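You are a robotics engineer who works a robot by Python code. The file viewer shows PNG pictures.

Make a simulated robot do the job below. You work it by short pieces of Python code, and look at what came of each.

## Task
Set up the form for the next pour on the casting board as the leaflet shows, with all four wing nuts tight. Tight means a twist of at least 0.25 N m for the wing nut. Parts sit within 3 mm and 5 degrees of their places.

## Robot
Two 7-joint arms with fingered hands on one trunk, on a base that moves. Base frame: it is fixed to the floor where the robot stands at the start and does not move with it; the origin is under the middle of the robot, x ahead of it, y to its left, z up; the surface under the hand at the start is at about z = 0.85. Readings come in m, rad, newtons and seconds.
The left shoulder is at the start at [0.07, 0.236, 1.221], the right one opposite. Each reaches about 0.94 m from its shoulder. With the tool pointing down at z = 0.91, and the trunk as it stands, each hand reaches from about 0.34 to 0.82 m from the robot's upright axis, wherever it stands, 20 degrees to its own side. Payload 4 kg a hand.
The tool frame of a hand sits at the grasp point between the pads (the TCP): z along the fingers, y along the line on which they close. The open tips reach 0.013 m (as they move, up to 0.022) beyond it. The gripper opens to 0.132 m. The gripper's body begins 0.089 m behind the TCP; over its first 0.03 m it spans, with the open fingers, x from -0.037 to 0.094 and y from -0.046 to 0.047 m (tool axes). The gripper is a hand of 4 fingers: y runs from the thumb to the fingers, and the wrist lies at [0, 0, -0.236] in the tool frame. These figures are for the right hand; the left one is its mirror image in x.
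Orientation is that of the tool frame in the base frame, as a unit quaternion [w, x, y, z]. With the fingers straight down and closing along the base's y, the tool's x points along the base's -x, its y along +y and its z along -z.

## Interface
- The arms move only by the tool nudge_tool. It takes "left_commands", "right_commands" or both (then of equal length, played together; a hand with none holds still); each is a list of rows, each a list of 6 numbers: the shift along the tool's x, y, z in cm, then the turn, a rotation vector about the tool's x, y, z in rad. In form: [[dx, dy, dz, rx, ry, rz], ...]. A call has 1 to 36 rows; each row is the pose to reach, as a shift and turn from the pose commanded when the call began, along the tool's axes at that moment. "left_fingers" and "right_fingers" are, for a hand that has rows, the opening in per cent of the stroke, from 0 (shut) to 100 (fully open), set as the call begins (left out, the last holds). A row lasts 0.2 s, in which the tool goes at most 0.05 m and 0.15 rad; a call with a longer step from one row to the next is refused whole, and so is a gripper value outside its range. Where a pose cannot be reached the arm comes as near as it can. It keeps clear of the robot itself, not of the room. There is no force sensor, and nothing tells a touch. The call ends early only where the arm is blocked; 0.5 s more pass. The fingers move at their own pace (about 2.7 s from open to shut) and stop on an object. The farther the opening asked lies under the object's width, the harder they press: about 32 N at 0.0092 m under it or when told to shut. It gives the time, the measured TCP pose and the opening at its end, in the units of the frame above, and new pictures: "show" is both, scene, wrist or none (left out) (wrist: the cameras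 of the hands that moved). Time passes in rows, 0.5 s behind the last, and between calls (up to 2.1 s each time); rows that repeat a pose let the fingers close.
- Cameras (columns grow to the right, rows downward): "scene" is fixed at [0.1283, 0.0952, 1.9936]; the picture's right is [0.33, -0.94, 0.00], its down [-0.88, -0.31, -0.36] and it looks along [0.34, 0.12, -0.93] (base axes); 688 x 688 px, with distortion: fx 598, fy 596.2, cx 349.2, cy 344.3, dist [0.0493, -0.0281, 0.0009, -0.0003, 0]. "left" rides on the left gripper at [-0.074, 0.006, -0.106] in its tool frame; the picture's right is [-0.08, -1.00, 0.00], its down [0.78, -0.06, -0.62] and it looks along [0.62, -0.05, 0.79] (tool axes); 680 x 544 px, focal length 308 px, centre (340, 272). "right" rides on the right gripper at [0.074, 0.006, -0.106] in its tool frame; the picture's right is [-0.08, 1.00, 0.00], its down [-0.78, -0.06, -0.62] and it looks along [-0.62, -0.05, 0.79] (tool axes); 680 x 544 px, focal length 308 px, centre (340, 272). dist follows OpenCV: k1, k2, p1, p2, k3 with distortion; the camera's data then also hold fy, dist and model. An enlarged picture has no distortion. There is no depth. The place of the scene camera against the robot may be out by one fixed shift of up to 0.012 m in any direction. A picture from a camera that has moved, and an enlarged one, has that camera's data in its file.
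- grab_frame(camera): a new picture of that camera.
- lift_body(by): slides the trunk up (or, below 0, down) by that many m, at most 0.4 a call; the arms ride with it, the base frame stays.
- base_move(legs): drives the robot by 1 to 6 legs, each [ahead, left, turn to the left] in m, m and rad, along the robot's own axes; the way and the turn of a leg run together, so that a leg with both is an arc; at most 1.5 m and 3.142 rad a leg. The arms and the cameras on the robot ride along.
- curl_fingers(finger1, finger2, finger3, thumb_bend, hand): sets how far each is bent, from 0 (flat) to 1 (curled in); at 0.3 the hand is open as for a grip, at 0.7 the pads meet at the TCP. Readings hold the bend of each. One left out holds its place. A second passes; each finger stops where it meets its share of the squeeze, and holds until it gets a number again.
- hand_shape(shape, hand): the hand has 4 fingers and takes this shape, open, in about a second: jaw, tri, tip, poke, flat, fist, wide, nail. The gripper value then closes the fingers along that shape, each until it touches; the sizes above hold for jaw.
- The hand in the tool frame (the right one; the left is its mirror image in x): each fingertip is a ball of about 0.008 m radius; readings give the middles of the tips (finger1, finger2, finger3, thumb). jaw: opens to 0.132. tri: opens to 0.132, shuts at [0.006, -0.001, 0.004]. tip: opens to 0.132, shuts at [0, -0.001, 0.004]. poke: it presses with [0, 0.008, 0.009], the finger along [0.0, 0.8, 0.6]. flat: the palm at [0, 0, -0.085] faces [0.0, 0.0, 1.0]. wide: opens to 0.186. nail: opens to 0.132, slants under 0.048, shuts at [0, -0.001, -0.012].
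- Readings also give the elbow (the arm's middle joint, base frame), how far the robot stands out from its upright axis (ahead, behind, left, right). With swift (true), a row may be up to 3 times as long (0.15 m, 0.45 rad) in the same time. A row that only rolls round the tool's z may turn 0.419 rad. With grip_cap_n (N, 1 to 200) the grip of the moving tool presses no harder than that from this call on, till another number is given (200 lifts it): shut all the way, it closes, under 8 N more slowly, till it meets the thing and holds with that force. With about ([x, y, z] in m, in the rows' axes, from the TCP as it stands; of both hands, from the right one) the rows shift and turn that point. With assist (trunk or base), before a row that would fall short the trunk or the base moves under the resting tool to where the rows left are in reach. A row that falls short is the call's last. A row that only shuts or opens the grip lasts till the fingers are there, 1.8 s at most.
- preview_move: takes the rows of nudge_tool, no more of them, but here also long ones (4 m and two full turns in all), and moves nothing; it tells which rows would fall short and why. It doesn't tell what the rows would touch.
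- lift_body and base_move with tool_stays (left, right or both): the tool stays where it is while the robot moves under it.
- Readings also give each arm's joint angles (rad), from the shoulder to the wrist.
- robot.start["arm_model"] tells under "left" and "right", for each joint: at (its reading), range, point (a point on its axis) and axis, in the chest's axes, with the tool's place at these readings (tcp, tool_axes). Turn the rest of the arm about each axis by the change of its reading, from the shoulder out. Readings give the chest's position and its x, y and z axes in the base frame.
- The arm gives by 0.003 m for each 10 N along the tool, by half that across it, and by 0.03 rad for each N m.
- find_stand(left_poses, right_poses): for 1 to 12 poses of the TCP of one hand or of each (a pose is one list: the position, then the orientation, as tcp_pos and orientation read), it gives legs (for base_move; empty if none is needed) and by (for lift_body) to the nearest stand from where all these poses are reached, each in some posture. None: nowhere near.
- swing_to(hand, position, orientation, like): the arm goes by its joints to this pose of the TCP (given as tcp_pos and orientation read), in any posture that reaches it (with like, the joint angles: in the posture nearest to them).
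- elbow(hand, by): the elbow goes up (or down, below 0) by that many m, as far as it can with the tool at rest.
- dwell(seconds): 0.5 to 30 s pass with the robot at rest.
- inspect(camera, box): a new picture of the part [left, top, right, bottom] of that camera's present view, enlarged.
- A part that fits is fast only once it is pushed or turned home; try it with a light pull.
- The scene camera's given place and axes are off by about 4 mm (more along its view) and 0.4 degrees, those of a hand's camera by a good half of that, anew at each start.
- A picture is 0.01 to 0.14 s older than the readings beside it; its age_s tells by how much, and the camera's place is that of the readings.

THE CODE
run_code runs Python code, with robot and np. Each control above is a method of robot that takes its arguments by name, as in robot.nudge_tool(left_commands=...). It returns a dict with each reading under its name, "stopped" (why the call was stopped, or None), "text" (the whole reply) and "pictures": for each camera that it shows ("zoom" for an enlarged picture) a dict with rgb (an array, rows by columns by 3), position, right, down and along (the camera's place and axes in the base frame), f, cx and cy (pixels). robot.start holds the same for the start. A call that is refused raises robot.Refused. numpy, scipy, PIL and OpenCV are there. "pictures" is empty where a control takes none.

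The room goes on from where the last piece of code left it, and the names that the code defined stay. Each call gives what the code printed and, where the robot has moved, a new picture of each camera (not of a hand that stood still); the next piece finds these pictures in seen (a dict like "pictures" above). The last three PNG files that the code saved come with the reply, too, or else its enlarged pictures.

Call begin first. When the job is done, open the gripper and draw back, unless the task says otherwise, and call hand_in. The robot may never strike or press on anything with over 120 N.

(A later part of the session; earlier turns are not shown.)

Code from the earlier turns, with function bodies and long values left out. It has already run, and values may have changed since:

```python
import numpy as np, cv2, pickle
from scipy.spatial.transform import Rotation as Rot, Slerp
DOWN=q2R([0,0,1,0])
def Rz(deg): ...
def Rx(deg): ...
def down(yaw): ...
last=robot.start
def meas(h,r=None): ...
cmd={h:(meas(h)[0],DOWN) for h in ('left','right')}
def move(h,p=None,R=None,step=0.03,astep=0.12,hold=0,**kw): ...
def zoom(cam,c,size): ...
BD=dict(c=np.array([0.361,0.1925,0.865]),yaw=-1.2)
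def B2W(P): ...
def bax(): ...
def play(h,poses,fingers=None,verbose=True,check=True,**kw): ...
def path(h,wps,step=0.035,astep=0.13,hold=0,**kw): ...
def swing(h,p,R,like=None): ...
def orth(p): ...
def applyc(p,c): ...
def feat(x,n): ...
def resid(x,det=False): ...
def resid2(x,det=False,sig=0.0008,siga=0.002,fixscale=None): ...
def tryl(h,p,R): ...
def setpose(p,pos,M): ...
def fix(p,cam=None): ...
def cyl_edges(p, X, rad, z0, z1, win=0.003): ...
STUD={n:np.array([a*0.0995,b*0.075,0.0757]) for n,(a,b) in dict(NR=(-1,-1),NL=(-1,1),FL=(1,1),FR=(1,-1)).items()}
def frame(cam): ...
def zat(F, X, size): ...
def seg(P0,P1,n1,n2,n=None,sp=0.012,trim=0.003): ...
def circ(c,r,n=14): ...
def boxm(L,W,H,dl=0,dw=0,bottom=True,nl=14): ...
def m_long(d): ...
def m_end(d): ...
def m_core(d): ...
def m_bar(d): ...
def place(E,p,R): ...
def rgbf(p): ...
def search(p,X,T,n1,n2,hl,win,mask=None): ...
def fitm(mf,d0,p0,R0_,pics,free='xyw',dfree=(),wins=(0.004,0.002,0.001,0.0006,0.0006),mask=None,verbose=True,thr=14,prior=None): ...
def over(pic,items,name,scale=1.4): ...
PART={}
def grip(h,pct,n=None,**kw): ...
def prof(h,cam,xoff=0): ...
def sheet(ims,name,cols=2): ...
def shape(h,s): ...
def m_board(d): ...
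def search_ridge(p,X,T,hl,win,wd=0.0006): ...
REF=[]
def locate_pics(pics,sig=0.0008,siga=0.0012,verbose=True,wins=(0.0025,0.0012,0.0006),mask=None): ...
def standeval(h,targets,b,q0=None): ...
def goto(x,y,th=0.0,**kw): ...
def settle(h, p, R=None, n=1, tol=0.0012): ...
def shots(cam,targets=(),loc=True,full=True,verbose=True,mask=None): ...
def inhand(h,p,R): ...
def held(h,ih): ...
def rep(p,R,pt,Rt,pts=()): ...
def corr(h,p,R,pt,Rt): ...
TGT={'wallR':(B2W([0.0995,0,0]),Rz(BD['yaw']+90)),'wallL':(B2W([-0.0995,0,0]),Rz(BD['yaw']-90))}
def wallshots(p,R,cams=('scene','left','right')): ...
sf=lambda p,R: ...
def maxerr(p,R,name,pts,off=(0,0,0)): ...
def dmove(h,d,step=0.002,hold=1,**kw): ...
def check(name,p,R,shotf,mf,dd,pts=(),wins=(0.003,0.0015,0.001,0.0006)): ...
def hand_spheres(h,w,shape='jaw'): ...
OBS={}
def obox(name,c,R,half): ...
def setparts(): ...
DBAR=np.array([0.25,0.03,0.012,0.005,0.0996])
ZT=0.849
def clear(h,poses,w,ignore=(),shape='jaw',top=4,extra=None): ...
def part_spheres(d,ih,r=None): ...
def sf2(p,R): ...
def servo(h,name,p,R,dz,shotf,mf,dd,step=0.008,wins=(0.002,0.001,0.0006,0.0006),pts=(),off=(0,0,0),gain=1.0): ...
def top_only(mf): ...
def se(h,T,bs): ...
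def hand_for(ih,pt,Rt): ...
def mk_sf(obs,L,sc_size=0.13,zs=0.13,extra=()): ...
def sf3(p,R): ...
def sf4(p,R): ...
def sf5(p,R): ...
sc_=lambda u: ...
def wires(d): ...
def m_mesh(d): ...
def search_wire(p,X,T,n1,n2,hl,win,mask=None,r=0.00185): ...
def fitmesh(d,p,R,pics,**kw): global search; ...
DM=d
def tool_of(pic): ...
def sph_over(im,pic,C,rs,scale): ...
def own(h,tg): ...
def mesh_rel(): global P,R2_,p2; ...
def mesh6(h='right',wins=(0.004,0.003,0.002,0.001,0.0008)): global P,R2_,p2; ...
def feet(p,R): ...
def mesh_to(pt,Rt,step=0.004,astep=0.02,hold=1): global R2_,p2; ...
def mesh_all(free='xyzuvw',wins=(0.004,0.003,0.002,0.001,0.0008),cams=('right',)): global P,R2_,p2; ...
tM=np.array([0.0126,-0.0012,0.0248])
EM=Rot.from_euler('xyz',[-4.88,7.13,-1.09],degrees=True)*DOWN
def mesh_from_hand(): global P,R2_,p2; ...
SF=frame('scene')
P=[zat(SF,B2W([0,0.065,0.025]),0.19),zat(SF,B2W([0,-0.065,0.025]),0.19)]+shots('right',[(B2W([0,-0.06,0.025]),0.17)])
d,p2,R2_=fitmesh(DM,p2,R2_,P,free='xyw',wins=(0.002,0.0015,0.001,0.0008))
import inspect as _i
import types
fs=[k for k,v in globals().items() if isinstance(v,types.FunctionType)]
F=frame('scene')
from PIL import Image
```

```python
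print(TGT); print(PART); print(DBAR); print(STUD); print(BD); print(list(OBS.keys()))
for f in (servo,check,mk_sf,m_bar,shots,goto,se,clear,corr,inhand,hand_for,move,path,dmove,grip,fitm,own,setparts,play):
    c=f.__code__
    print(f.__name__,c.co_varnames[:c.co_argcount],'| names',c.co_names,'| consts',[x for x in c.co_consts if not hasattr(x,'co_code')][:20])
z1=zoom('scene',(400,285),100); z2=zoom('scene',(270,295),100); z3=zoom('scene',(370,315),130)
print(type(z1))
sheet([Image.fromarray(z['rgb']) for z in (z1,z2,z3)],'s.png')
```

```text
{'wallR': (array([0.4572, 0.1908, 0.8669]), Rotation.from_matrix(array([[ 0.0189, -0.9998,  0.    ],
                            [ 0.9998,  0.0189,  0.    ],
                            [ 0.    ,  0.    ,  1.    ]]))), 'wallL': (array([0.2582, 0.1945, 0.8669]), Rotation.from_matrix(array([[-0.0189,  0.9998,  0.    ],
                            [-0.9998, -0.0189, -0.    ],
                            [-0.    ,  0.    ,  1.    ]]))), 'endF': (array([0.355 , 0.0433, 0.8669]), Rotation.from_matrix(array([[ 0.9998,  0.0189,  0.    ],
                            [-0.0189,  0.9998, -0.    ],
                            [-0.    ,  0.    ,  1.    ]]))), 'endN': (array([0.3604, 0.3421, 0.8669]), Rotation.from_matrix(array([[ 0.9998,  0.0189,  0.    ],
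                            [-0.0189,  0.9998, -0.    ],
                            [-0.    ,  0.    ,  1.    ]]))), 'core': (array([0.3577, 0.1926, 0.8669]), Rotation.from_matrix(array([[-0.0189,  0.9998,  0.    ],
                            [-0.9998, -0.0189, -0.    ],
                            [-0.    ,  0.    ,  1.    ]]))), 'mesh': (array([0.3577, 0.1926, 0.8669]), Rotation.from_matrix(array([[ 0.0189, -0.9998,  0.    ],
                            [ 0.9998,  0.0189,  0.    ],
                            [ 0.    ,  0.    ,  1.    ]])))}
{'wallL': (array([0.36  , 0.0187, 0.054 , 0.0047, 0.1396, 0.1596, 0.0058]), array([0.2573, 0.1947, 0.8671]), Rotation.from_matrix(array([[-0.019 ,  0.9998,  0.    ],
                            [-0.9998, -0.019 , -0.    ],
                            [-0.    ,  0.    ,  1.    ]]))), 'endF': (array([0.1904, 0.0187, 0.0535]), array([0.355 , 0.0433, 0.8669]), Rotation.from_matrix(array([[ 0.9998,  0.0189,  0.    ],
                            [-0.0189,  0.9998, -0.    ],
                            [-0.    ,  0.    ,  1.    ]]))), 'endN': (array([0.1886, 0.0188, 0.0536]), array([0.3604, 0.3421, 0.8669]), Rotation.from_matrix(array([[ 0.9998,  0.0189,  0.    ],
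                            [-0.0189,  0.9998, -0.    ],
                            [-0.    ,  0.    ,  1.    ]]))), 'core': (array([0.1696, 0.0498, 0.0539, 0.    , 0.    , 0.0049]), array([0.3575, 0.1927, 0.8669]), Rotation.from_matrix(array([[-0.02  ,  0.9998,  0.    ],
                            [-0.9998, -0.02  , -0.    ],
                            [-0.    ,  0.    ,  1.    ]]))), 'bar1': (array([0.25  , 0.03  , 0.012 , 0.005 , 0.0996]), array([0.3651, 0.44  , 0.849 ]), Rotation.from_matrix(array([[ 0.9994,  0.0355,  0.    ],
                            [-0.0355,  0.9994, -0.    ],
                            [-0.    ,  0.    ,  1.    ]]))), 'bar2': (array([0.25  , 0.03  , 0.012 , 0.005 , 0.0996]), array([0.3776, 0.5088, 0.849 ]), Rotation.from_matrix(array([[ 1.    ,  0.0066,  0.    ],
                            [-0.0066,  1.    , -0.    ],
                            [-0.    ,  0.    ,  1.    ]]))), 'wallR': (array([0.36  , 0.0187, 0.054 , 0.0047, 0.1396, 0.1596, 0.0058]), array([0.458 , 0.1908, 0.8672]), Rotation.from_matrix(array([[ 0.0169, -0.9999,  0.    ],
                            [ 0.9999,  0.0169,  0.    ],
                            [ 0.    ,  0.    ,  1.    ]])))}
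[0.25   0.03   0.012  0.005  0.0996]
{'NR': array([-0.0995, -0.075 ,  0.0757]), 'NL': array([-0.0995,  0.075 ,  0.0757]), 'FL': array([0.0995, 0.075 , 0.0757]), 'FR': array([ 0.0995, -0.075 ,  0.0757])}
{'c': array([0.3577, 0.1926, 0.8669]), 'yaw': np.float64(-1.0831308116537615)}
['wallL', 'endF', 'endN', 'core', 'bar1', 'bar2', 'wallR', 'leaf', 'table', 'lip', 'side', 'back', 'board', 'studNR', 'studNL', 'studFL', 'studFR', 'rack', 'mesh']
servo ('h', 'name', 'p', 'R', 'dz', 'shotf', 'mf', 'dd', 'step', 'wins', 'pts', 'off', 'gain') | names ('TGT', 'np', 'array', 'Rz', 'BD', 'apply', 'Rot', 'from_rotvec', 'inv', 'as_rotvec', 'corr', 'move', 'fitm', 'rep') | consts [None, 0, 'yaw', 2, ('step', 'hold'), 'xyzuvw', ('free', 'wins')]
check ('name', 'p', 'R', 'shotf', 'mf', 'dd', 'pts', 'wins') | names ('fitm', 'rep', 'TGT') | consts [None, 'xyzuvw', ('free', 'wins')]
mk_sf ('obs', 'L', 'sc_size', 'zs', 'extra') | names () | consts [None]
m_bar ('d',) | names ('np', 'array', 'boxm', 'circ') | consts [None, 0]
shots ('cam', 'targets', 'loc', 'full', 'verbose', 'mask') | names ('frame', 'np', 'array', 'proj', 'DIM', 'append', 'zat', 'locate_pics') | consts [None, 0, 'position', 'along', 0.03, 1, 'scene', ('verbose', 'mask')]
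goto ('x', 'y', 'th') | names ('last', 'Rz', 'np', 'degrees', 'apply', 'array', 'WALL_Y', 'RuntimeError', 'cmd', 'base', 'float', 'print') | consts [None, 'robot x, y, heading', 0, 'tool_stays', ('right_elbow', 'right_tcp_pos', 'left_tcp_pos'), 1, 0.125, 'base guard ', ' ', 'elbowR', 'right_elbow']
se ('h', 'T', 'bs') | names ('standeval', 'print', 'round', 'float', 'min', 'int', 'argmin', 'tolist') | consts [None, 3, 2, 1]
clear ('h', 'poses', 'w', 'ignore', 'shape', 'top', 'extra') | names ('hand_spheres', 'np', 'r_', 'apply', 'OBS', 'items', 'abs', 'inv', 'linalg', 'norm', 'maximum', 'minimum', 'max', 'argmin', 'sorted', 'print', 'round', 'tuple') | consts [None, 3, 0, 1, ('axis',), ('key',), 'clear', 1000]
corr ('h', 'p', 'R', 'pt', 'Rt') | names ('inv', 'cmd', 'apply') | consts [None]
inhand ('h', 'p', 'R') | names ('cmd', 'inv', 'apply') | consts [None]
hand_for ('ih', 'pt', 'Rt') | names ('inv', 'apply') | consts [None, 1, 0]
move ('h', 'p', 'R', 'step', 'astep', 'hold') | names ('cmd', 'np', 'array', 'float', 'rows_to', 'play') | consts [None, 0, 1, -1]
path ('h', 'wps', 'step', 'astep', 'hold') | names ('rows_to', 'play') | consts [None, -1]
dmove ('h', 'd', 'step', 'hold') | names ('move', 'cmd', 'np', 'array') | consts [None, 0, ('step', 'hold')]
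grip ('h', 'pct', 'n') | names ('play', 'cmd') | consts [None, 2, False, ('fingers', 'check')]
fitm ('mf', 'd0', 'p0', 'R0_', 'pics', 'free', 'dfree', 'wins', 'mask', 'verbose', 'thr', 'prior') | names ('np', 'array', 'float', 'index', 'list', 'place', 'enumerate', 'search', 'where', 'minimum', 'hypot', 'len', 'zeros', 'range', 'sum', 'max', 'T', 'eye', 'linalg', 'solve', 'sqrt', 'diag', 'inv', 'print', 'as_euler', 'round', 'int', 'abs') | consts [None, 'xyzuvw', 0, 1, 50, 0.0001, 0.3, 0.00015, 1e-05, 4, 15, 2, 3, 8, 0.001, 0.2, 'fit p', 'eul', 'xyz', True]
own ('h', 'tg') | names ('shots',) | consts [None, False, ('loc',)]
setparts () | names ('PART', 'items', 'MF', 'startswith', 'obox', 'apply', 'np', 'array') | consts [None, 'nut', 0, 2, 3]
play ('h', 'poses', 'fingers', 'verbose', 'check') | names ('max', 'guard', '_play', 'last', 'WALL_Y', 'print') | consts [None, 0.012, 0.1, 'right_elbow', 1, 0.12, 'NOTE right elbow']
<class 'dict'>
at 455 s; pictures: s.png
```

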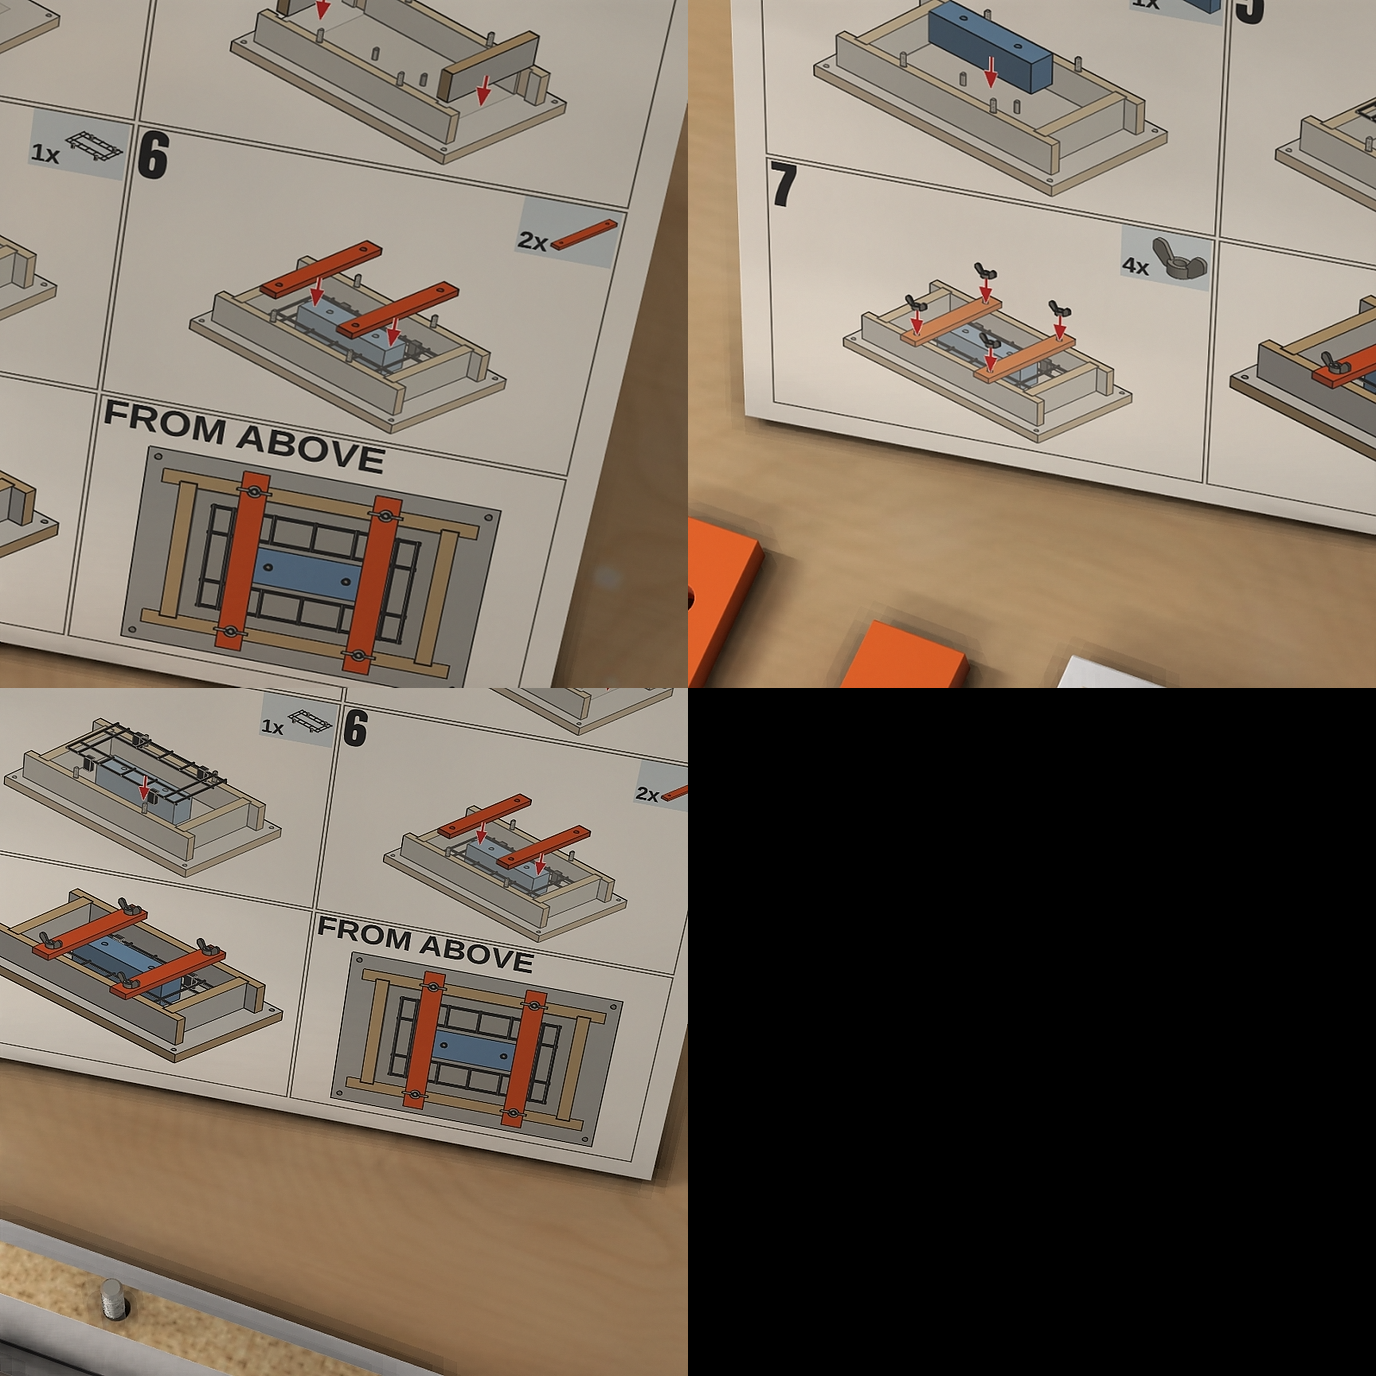

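```python
OBS.pop('mesh',None)
Rb=Rz(BD['yaw'])
TGT['barR']=(B2W([0,-0.075,0.054]),Rb); TGT['barL']=(B2W([0,0.075,0.054]),Rb)
print(TGT['barR'][0],TGT['barL'][0])
p2=PART['bar2'][1]; p1=PART['bar1'][1]
for yaw in (180,0):
    print('yaw',yaw)
    T=[(p2+[0,0,0.014],down(yaw)),(p1+[0,0,0.014],down(yaw)),(TGT['barL'][0]+[0,0,0.014],down(yaw)),(TGT['barR'][0]+[0,0,0.014],down(yaw))]
    try: se('left',T,[(-0.124,0.333,0,1.38),(-0.124,0.25,0,1.38),(-0.124,0.22,0,1.33),(-0.124,0.31,-0.2,1.38),(-0.124,0.31,-0.2,1.3),(-0.1,0.22,0,1.38)])
    except Exception as e: print(e)
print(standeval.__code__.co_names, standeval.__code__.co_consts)
print(REF if 'REF' in globals() else None)
```

```text
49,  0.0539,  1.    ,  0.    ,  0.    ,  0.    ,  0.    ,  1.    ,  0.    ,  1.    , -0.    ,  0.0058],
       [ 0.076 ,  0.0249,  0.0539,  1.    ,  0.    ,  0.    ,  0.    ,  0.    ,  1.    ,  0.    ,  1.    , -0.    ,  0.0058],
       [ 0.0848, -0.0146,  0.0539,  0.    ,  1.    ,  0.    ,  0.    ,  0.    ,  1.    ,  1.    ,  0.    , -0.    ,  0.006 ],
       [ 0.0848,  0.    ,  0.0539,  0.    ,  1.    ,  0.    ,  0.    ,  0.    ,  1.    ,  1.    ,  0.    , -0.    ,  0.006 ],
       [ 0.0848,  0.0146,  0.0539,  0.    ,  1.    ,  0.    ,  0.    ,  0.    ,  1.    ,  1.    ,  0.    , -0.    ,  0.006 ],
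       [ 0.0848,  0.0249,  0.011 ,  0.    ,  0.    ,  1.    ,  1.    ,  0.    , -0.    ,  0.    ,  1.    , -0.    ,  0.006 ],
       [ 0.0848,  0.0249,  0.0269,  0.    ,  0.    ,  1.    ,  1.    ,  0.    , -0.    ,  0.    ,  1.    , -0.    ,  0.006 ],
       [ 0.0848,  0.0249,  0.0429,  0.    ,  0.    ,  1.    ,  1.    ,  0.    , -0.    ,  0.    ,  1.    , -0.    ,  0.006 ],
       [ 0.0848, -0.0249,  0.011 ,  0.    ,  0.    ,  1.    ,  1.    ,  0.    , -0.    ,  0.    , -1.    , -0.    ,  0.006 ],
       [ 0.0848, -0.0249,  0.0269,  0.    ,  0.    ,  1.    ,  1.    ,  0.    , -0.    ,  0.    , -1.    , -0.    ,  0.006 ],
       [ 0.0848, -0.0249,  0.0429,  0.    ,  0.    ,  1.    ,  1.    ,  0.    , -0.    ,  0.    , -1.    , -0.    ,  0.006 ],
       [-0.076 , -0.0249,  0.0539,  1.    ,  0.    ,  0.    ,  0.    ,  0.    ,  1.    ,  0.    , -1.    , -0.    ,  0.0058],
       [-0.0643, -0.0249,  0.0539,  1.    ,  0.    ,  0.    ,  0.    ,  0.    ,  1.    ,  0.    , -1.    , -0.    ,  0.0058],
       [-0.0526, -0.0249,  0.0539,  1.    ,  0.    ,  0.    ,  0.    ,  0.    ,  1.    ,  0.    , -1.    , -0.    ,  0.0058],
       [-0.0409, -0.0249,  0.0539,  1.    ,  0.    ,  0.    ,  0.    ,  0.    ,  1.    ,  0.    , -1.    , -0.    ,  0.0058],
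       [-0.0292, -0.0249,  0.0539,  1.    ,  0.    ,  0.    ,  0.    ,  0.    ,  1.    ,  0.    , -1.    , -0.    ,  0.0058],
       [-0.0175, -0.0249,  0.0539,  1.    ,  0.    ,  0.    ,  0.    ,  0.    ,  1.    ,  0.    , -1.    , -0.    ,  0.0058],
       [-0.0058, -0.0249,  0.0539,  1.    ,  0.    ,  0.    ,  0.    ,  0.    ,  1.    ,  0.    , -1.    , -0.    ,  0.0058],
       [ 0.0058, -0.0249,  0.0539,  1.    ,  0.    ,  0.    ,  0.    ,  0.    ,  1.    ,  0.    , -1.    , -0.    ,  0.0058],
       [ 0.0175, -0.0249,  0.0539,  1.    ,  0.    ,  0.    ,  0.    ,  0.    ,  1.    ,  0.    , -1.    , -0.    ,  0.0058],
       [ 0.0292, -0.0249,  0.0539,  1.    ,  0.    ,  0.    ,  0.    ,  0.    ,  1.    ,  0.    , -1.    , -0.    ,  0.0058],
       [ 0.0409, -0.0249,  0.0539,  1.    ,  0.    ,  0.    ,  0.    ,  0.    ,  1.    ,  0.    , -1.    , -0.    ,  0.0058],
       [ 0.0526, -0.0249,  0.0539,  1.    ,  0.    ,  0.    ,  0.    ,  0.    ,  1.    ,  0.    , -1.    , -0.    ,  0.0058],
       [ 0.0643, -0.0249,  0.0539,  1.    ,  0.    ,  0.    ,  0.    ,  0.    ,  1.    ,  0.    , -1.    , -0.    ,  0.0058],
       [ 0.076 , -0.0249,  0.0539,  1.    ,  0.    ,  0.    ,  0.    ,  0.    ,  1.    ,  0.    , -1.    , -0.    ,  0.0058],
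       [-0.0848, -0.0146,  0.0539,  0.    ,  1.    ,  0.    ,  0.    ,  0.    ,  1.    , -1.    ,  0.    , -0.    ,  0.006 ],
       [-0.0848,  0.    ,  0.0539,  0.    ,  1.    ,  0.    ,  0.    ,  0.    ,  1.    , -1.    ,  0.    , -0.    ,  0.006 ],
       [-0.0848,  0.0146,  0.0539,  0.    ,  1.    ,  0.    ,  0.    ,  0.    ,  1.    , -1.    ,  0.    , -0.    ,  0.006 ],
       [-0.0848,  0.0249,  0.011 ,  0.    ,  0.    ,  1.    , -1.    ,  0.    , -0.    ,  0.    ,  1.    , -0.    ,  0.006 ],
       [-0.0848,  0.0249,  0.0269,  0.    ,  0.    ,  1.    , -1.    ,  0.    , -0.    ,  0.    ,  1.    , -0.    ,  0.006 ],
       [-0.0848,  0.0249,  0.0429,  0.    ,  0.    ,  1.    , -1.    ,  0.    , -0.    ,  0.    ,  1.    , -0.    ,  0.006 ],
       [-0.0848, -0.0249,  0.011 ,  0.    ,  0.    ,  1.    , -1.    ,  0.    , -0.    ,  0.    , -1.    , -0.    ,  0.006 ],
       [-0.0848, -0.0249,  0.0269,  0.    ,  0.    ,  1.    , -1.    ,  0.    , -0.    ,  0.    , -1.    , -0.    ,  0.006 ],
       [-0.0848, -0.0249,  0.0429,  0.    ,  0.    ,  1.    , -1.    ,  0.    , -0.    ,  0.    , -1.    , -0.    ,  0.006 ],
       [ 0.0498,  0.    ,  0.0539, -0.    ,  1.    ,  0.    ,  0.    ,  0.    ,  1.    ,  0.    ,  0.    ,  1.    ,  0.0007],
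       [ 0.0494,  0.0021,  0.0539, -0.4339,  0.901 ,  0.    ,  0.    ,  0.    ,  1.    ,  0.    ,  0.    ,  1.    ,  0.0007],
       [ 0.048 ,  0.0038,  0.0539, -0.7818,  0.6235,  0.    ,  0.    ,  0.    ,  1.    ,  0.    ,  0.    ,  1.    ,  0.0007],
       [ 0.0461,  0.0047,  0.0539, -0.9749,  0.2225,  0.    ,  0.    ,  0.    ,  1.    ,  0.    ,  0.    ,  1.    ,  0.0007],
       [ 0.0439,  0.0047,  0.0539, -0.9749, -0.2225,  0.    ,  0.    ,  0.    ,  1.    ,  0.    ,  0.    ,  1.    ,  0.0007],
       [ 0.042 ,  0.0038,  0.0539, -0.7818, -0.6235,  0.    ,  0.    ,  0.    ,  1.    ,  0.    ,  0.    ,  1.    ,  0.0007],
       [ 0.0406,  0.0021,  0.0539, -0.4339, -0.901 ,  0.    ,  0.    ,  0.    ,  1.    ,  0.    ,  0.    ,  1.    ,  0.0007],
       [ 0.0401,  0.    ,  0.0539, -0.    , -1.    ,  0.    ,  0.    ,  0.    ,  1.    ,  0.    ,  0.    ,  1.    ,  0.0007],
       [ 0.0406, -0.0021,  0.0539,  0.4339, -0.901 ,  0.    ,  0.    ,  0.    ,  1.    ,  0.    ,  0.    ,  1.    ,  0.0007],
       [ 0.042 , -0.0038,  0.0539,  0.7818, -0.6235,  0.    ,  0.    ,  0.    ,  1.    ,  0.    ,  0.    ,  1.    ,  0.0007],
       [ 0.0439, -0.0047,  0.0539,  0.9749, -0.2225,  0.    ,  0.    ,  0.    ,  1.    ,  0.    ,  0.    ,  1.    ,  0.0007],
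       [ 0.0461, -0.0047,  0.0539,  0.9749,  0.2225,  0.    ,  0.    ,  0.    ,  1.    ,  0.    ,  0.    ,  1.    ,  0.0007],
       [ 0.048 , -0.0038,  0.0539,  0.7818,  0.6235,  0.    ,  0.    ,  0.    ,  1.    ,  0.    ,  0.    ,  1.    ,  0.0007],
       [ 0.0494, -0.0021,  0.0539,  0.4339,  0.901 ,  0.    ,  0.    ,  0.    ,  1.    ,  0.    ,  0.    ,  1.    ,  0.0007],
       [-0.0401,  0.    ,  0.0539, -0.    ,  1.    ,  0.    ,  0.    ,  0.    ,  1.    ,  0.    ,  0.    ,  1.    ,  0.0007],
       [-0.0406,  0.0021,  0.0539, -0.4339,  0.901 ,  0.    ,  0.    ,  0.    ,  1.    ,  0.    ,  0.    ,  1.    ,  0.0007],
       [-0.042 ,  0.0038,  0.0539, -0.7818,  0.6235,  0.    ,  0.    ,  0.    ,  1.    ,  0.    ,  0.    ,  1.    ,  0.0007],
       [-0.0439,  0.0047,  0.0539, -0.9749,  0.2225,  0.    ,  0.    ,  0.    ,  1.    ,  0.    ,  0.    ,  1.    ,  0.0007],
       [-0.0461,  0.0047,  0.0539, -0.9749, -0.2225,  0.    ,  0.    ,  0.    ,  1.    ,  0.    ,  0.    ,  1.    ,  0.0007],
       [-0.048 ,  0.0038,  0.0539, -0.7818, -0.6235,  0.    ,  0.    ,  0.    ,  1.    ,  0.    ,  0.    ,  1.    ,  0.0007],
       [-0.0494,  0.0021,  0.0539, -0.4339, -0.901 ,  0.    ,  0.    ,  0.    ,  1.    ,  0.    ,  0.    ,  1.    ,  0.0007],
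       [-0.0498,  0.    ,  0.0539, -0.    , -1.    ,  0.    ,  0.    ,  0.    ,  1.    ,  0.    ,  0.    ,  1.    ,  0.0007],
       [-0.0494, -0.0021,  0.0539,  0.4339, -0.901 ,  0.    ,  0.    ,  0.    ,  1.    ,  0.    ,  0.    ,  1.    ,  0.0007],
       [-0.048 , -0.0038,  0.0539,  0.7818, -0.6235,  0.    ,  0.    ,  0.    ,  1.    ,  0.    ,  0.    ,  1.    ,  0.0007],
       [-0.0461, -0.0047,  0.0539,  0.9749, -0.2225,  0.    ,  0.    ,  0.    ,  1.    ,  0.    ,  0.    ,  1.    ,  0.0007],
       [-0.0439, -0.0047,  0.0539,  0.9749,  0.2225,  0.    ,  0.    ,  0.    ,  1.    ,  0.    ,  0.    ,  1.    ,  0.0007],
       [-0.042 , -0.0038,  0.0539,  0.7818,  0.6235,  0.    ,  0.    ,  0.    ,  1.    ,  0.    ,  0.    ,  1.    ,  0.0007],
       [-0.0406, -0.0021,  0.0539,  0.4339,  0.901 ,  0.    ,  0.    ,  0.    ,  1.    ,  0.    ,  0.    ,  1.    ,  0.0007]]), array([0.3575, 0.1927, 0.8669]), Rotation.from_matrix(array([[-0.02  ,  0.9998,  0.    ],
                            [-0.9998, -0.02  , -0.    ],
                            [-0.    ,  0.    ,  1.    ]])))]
at 455 s; pictures: none, as the robot has not moved
```

```python
print(TGT['barR'][0],TGT['barL'][0], len(REF))
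for yaw in (180,0):
    print('yaw',yaw)
    T=[(p2+[0,0,0.014],down(yaw)),(p1+[0,0,0.014],down(yaw)),(TGT['barL'][0]+[0,0,0.014],down(yaw)),(TGT['barR'][0]+[0,0,0.014],down(yaw))]
    try: se('left',T,[(-0.124,0.333,0,1.38),(-0.124,0.25,0,1.38),(-0.124,0.22,0,1.33),(-0.124,0.31,-0.2,1.38),(-0.124,0.31,-0.2,1.3),(-0.1,0.22,0,1.38)])
    except Exception as e: print(e)
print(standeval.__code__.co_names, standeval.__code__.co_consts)
am=robot.start['arm_model']
for h in ('left','right'):
    print(h,[ (j['range']) for j in am[h]['joints']] if 'joints' in am[h] else am[h].keys())
```

```text
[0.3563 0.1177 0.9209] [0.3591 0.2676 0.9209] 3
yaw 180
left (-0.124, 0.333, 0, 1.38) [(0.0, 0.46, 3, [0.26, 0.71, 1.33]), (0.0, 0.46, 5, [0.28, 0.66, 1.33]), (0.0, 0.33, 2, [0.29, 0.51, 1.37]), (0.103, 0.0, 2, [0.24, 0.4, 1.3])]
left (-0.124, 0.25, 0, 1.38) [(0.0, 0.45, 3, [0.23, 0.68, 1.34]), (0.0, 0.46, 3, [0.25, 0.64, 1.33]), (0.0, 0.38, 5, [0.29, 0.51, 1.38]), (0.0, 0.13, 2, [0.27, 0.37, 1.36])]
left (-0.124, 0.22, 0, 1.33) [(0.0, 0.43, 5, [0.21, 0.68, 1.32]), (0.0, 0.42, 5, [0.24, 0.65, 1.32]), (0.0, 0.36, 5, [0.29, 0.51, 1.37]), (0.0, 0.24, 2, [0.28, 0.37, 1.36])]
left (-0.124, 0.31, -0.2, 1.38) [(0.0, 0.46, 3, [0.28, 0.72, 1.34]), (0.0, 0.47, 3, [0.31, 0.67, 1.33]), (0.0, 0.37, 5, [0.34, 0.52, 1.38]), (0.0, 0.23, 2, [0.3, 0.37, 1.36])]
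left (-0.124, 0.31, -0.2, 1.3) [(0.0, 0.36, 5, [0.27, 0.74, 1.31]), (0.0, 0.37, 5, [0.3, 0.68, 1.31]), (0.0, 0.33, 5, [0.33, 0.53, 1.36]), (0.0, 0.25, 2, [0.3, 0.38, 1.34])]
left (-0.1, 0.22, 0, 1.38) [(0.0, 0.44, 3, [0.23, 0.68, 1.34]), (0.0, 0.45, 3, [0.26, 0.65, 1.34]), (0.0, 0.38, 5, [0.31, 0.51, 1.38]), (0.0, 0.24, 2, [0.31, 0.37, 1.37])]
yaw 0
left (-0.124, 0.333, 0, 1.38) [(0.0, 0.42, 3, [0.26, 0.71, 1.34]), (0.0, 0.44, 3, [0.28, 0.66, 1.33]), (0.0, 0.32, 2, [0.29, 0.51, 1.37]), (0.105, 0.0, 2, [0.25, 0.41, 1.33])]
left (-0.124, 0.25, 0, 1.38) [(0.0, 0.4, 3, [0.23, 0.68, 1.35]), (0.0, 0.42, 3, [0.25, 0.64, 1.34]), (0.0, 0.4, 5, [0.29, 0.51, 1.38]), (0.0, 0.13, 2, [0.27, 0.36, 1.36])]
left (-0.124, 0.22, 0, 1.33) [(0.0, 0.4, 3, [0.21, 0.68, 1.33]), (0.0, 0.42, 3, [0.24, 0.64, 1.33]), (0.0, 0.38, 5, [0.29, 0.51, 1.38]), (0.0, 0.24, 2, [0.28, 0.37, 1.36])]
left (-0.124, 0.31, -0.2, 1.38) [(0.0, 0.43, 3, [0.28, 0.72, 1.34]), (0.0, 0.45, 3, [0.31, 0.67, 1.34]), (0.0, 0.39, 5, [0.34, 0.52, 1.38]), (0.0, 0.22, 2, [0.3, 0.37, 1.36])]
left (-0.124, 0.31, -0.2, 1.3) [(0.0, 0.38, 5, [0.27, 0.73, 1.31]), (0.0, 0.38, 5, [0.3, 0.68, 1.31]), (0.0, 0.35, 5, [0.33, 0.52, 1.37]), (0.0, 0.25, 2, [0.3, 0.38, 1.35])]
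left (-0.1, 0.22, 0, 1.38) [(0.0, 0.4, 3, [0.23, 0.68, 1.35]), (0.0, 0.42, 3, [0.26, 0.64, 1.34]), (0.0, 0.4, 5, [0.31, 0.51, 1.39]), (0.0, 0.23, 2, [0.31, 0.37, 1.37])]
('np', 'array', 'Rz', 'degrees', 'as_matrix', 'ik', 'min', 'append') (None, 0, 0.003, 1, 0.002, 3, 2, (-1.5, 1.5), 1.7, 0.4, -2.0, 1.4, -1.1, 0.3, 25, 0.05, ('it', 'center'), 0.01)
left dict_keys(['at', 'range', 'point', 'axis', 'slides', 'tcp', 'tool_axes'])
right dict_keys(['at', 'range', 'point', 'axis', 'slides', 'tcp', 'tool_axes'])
at 455 s; pictures: none, as the robot has not moved
```

```python
goto(-0.124,0.31,-0.2)
yb2=-0.38
move('left',p2+[0,0,0.10],down(180+yb2),fingers=36,hold=3)
print(meas('left')[0], last['left_gripper_width'], last['left_joint angles'])
S=shots('scene',[(p2,0.3),(p1,0.3)]); L=shots('left',[(p2+[0.1,0,0.01],0.1),(p2+[0,0,0.01],0.1)],loc=False)
r=fitm(m_bar,DBAR,p2,PART['bar2'][2],S,free='xyw')
print(r[0],r[1])
r1=fitm(m_bar,DBAR,p1,PART['bar1'][2],S,free='xyw')
sheet([over(S[1],[(m_bar(DBAR),p2,PART['bar2'][2])],'a.png',1),over(L[0],[(m_bar(DBAR),p2,PART['bar2'][2])],'a.png',1)],'s.png')
```

```text
base [-0.1221, 0.3129, -0.202] out [0.522, 0.288, 0.587, 0.559]
elbowR [0.0842, -0.2181, 1.4709]
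left at [0.377  0.5076 0.9502] err mm [-0.6 -1.2  1.2] deg [ 0.34  0.23 -0.08] w 0.0475
[0.377  0.5076 0.9502] 0.0475 [1.689, 0.908, -2.157, 1.963, -1.087, -0.115, 1.201]
fit p [0.3766 0.5092 0.849 ] eul [ 0.    0.   -0.32] d  inl [(28, 72), (63, 83), (64, 84)] sd [0.05 0.04 0.05]
[0.25   0.03   0.012  0.005  0.0996] [0.3766 0.5092 0.849 ]
fit p [0.364  0.4406 0.849 ] eul [ 0.    0.   -1.94] d  inl [(26, 84), (55, 77), (62, 88)] sd [0.05 0.04 0.04]
at 460 s; pictures: scene, right, left, a.png, s.png
```

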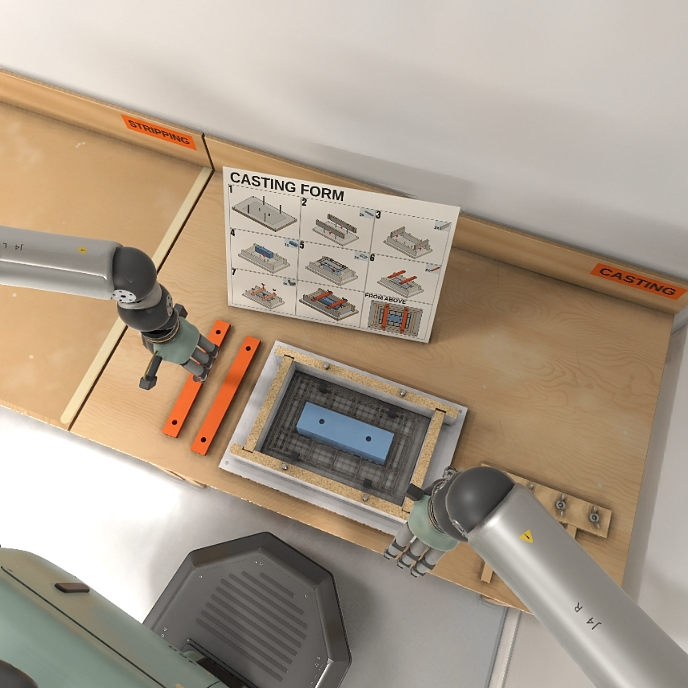

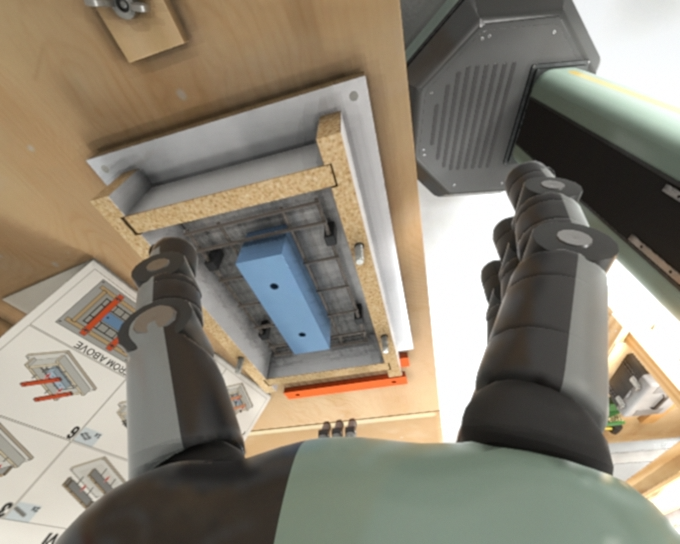

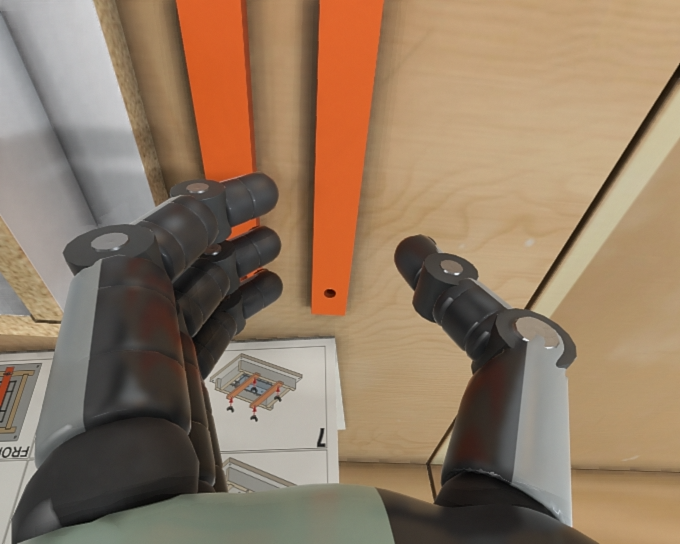

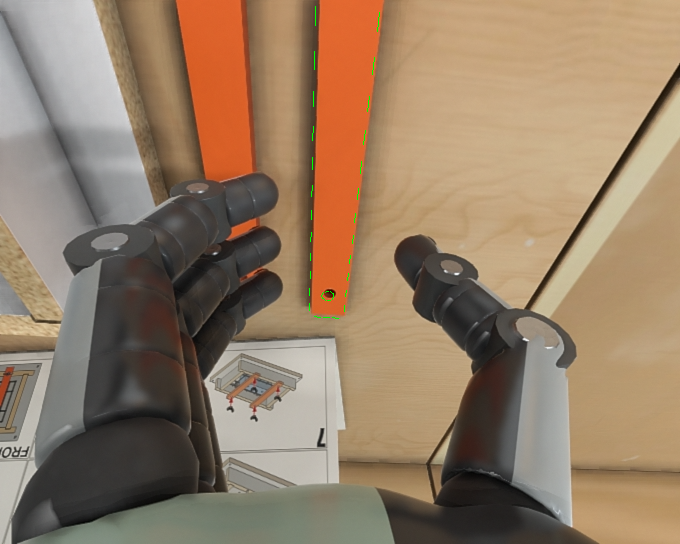

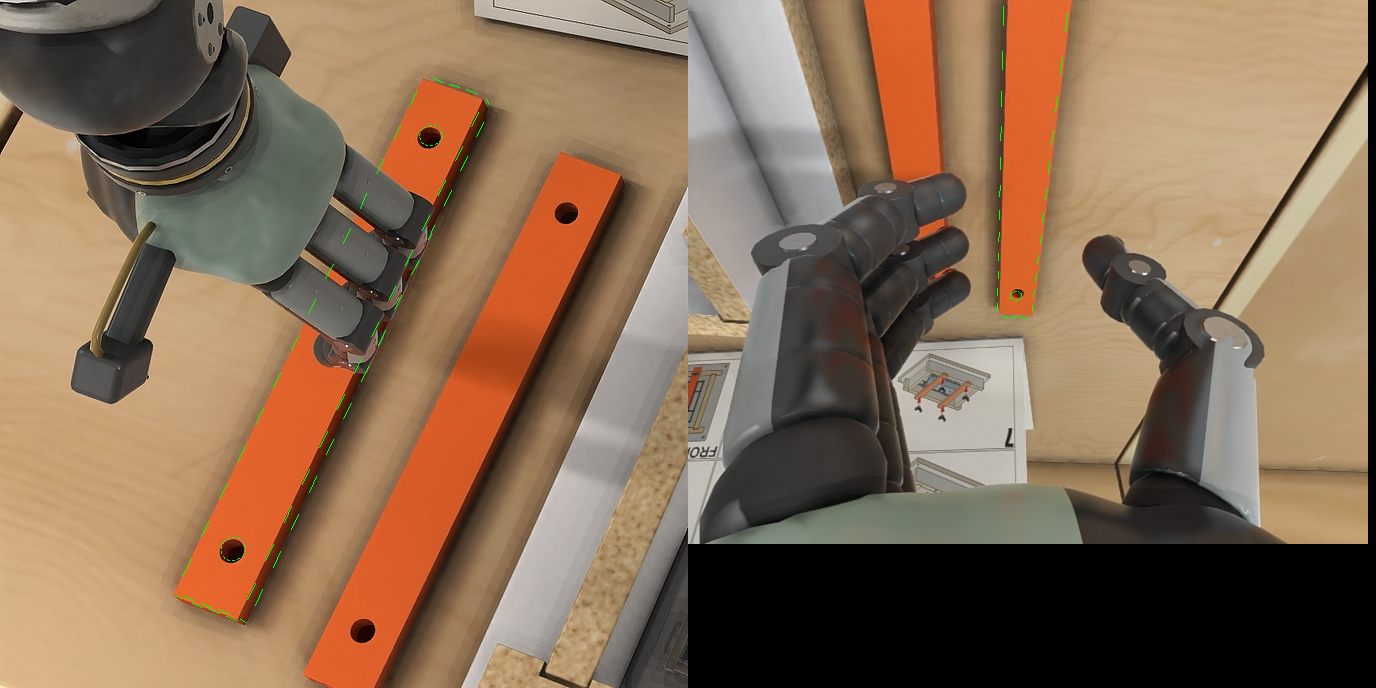

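```python
pb=np.array([0.377,0.5091,ZT])
Rg=down(180-0.35)
move('left',pb+[0,-0.0005,0.035],Rg,step=0.02,hold=1)
move('left',pb+[0,-0.0005,0.0155],Rg,step=0.005,hold=2)
print(last['left_fingertips'])
L=shots('left',[(pb+[0,0,0.01],0.1)],loc=False)
sheet([over(L[1],[(m_bar(DBAR),pb,PART['bar2'][2])],'a.png',1)],'s.png',cols=1)
```

```text
left at [0.3761 0.5084 0.8838] err mm [-0.9 -0.2 -0.2] deg [ 0.34  0.23 -0.22] w 0.0475
left at [0.3781 0.5088 0.8649] err mm [1.1 0.2 0.4] deg [ 0.23  0.23 -0.22] w 0.0475
[[-0.0229, 0.032, 0.0048], [0.0003, 0.0311, 0.0051], [0.023, 0.0325, 0.005], [-0.0002, -0.0342, 0.0037]]
at 462 s; pictures: scene, left, a.png, s.png
```

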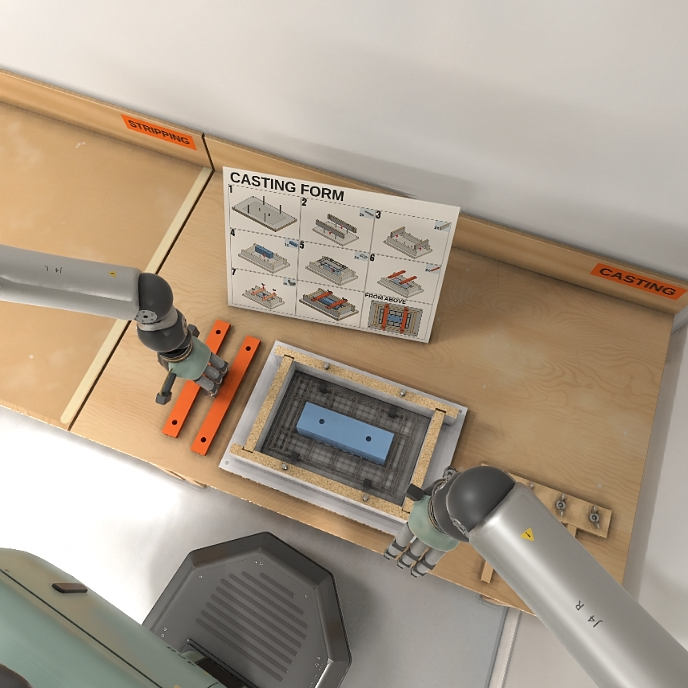

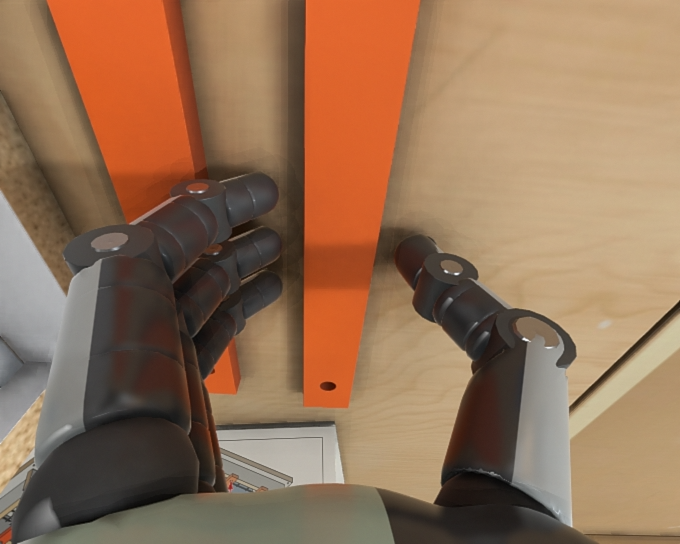

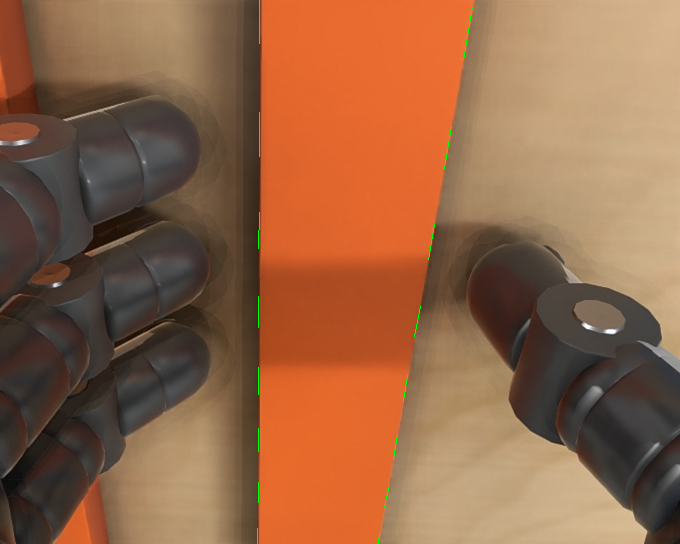

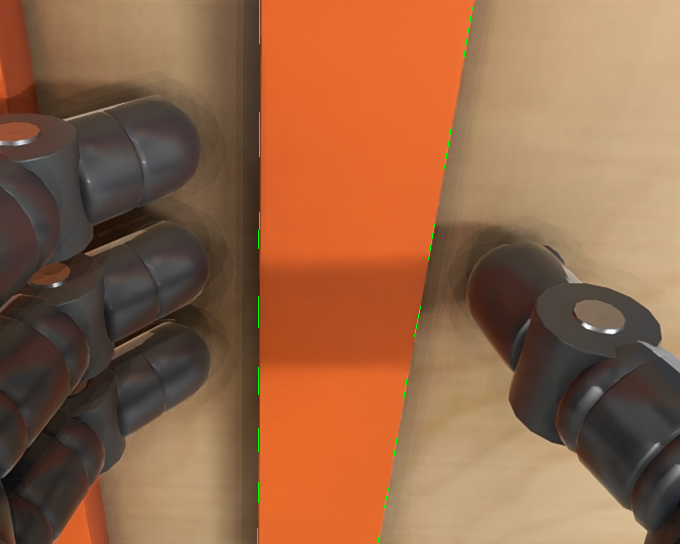

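```python
Rg2=Rx(-1.7)*Rg
move('left',pb+[-0.0005,-0.0005,0.0130],Rg2,step=0.002,hold=2)
print(last['left_fingertips'])
grip('left',0,8,grip_cap_n=15)
print(last['left_fingertips'],last['left_gripper_width'])
dmove('left',[0,0,0.015],step=0.004,hold=2)
print(last['left_fingertips'],last['left_gripper_width'])
pq=pb+[0,0,0.015]
S=shots('scene',[(pq,0.3)]); L=shots('left',[(pq+[0,0,0.01],0.1),(pq+[0.1,0,0.01],0.1)],loc=False)
r=fitm(m_bar,DBAR,pq,Rz(-0.35),S+L,free='xyzuvw')
sheet([over(S[1],[(m_bar(DBAR),r[1],r[2])],'a.png',1),over(L[1],[(m_bar(DBAR),r[1],r[2])],'a.png',1)],'s.png')
```

```text
left at [0.3773 0.5082 0.8632] err mm [ 0.8 -0.4  1.2] deg [ 0.44  0.12 -0.22] w 0.0478
[[-0.0229, 0.032, 0.0048], [0.0002, 0.0312, 0.0046], [0.023, 0.0325, 0.005], [-0.0002, -0.034, 0.0032]]
left at [0.3769 0.5113 0.8641] err mm [0.4 2.7 2.1] deg [ 0.67  0.23 -0.34] w 0.0276
[[-0.0226, 0.0126, 0.0052], [-0.0002, 0.0135, 0.0051], [0.0223, 0.013, 0.0053], [-0.0002, -0.0302, 0.0034]] 0.0276
left at [0.3771 0.5091 0.877 ] err mm [0.6 0.5 0. ] deg [-0.02  0.12 -0.22] w 0.0267
[[-0.0226, 0.0126, 0.0052], [-0.0002, 0.0135, 0.0051], [0.0223, 0.013, 0.0053], [-0.0003, -0.0285, 0.003]] 0.0267
fit p [0.3756 0.5099 0.8586] eul [-5.32 -1.95 -2.51] d  inl [(6, 43), (22, 33), (5, 9), (0, 0), (7, 7)] sd [0.24 0.36 1.05 1.25 0.81 0.39]
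at 468 s; pictures: scene, left, a.png, s.png
```

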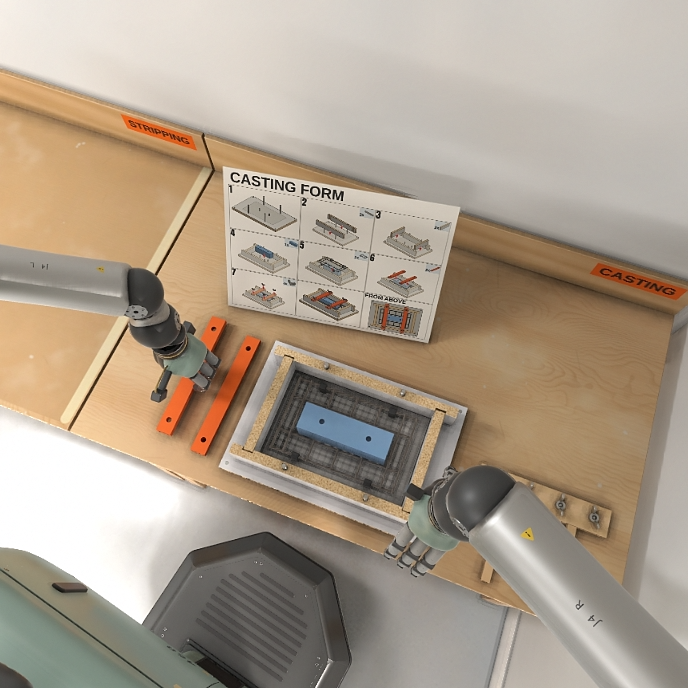

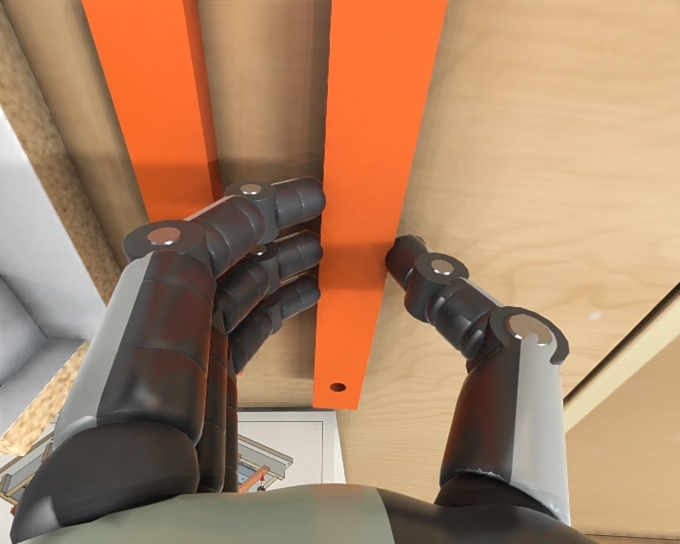

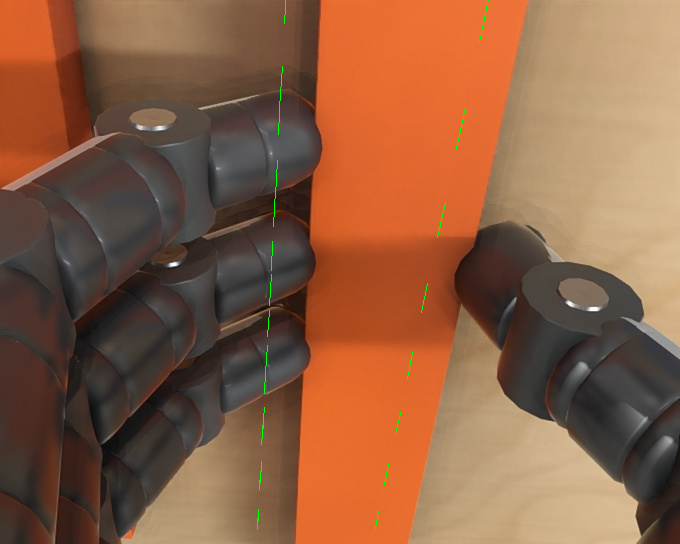

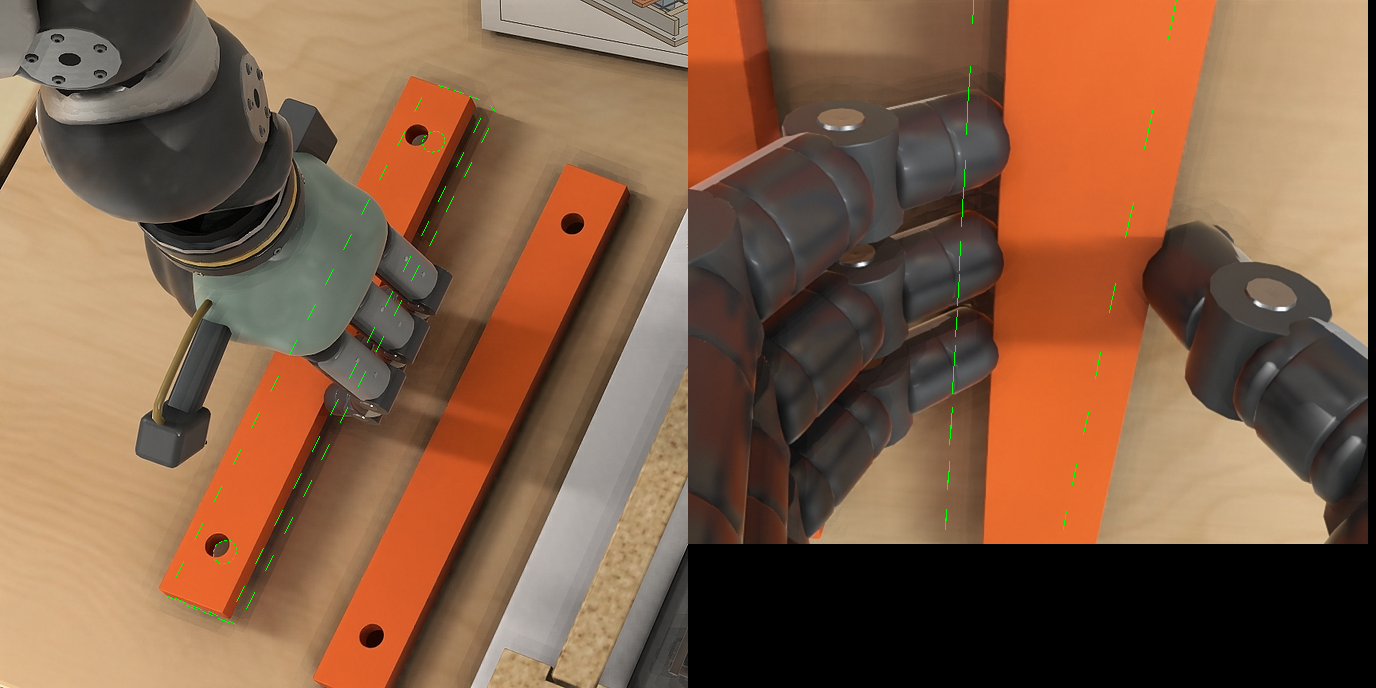

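```python
r=fitm(m_bar,DBAR,pq+[0,0.0075,0],Rz(-0.35),S+L,free='xyzuvw')
sheet([over(S[1],[(m_bar(DBAR),r[1],r[2])],'a.png',1),over(L[0],[(m_bar(DBAR),r[1],r[2])],'a.png',1)],'s.png')
ih=inhand('left',r[1],r[2]); print(ih[0], (cmd['left'][1]*ih[1]).as_euler('xyz',degrees=True))
```

```text
fit p [0.3767 0.5177 0.8585] eul [-0.32 -0.43 -0.61] d  inl [(25, 72), (52, 75), (38, 39), (14, 14), (27, 27)] sd [0.07 0.1  0.16 0.83 0.15 0.06]
[ 0.0001 -0.0097  0.0182] [-0.3154 -0.4276 -0.6065]
at 468 s; pictures: a.png, s.png
```

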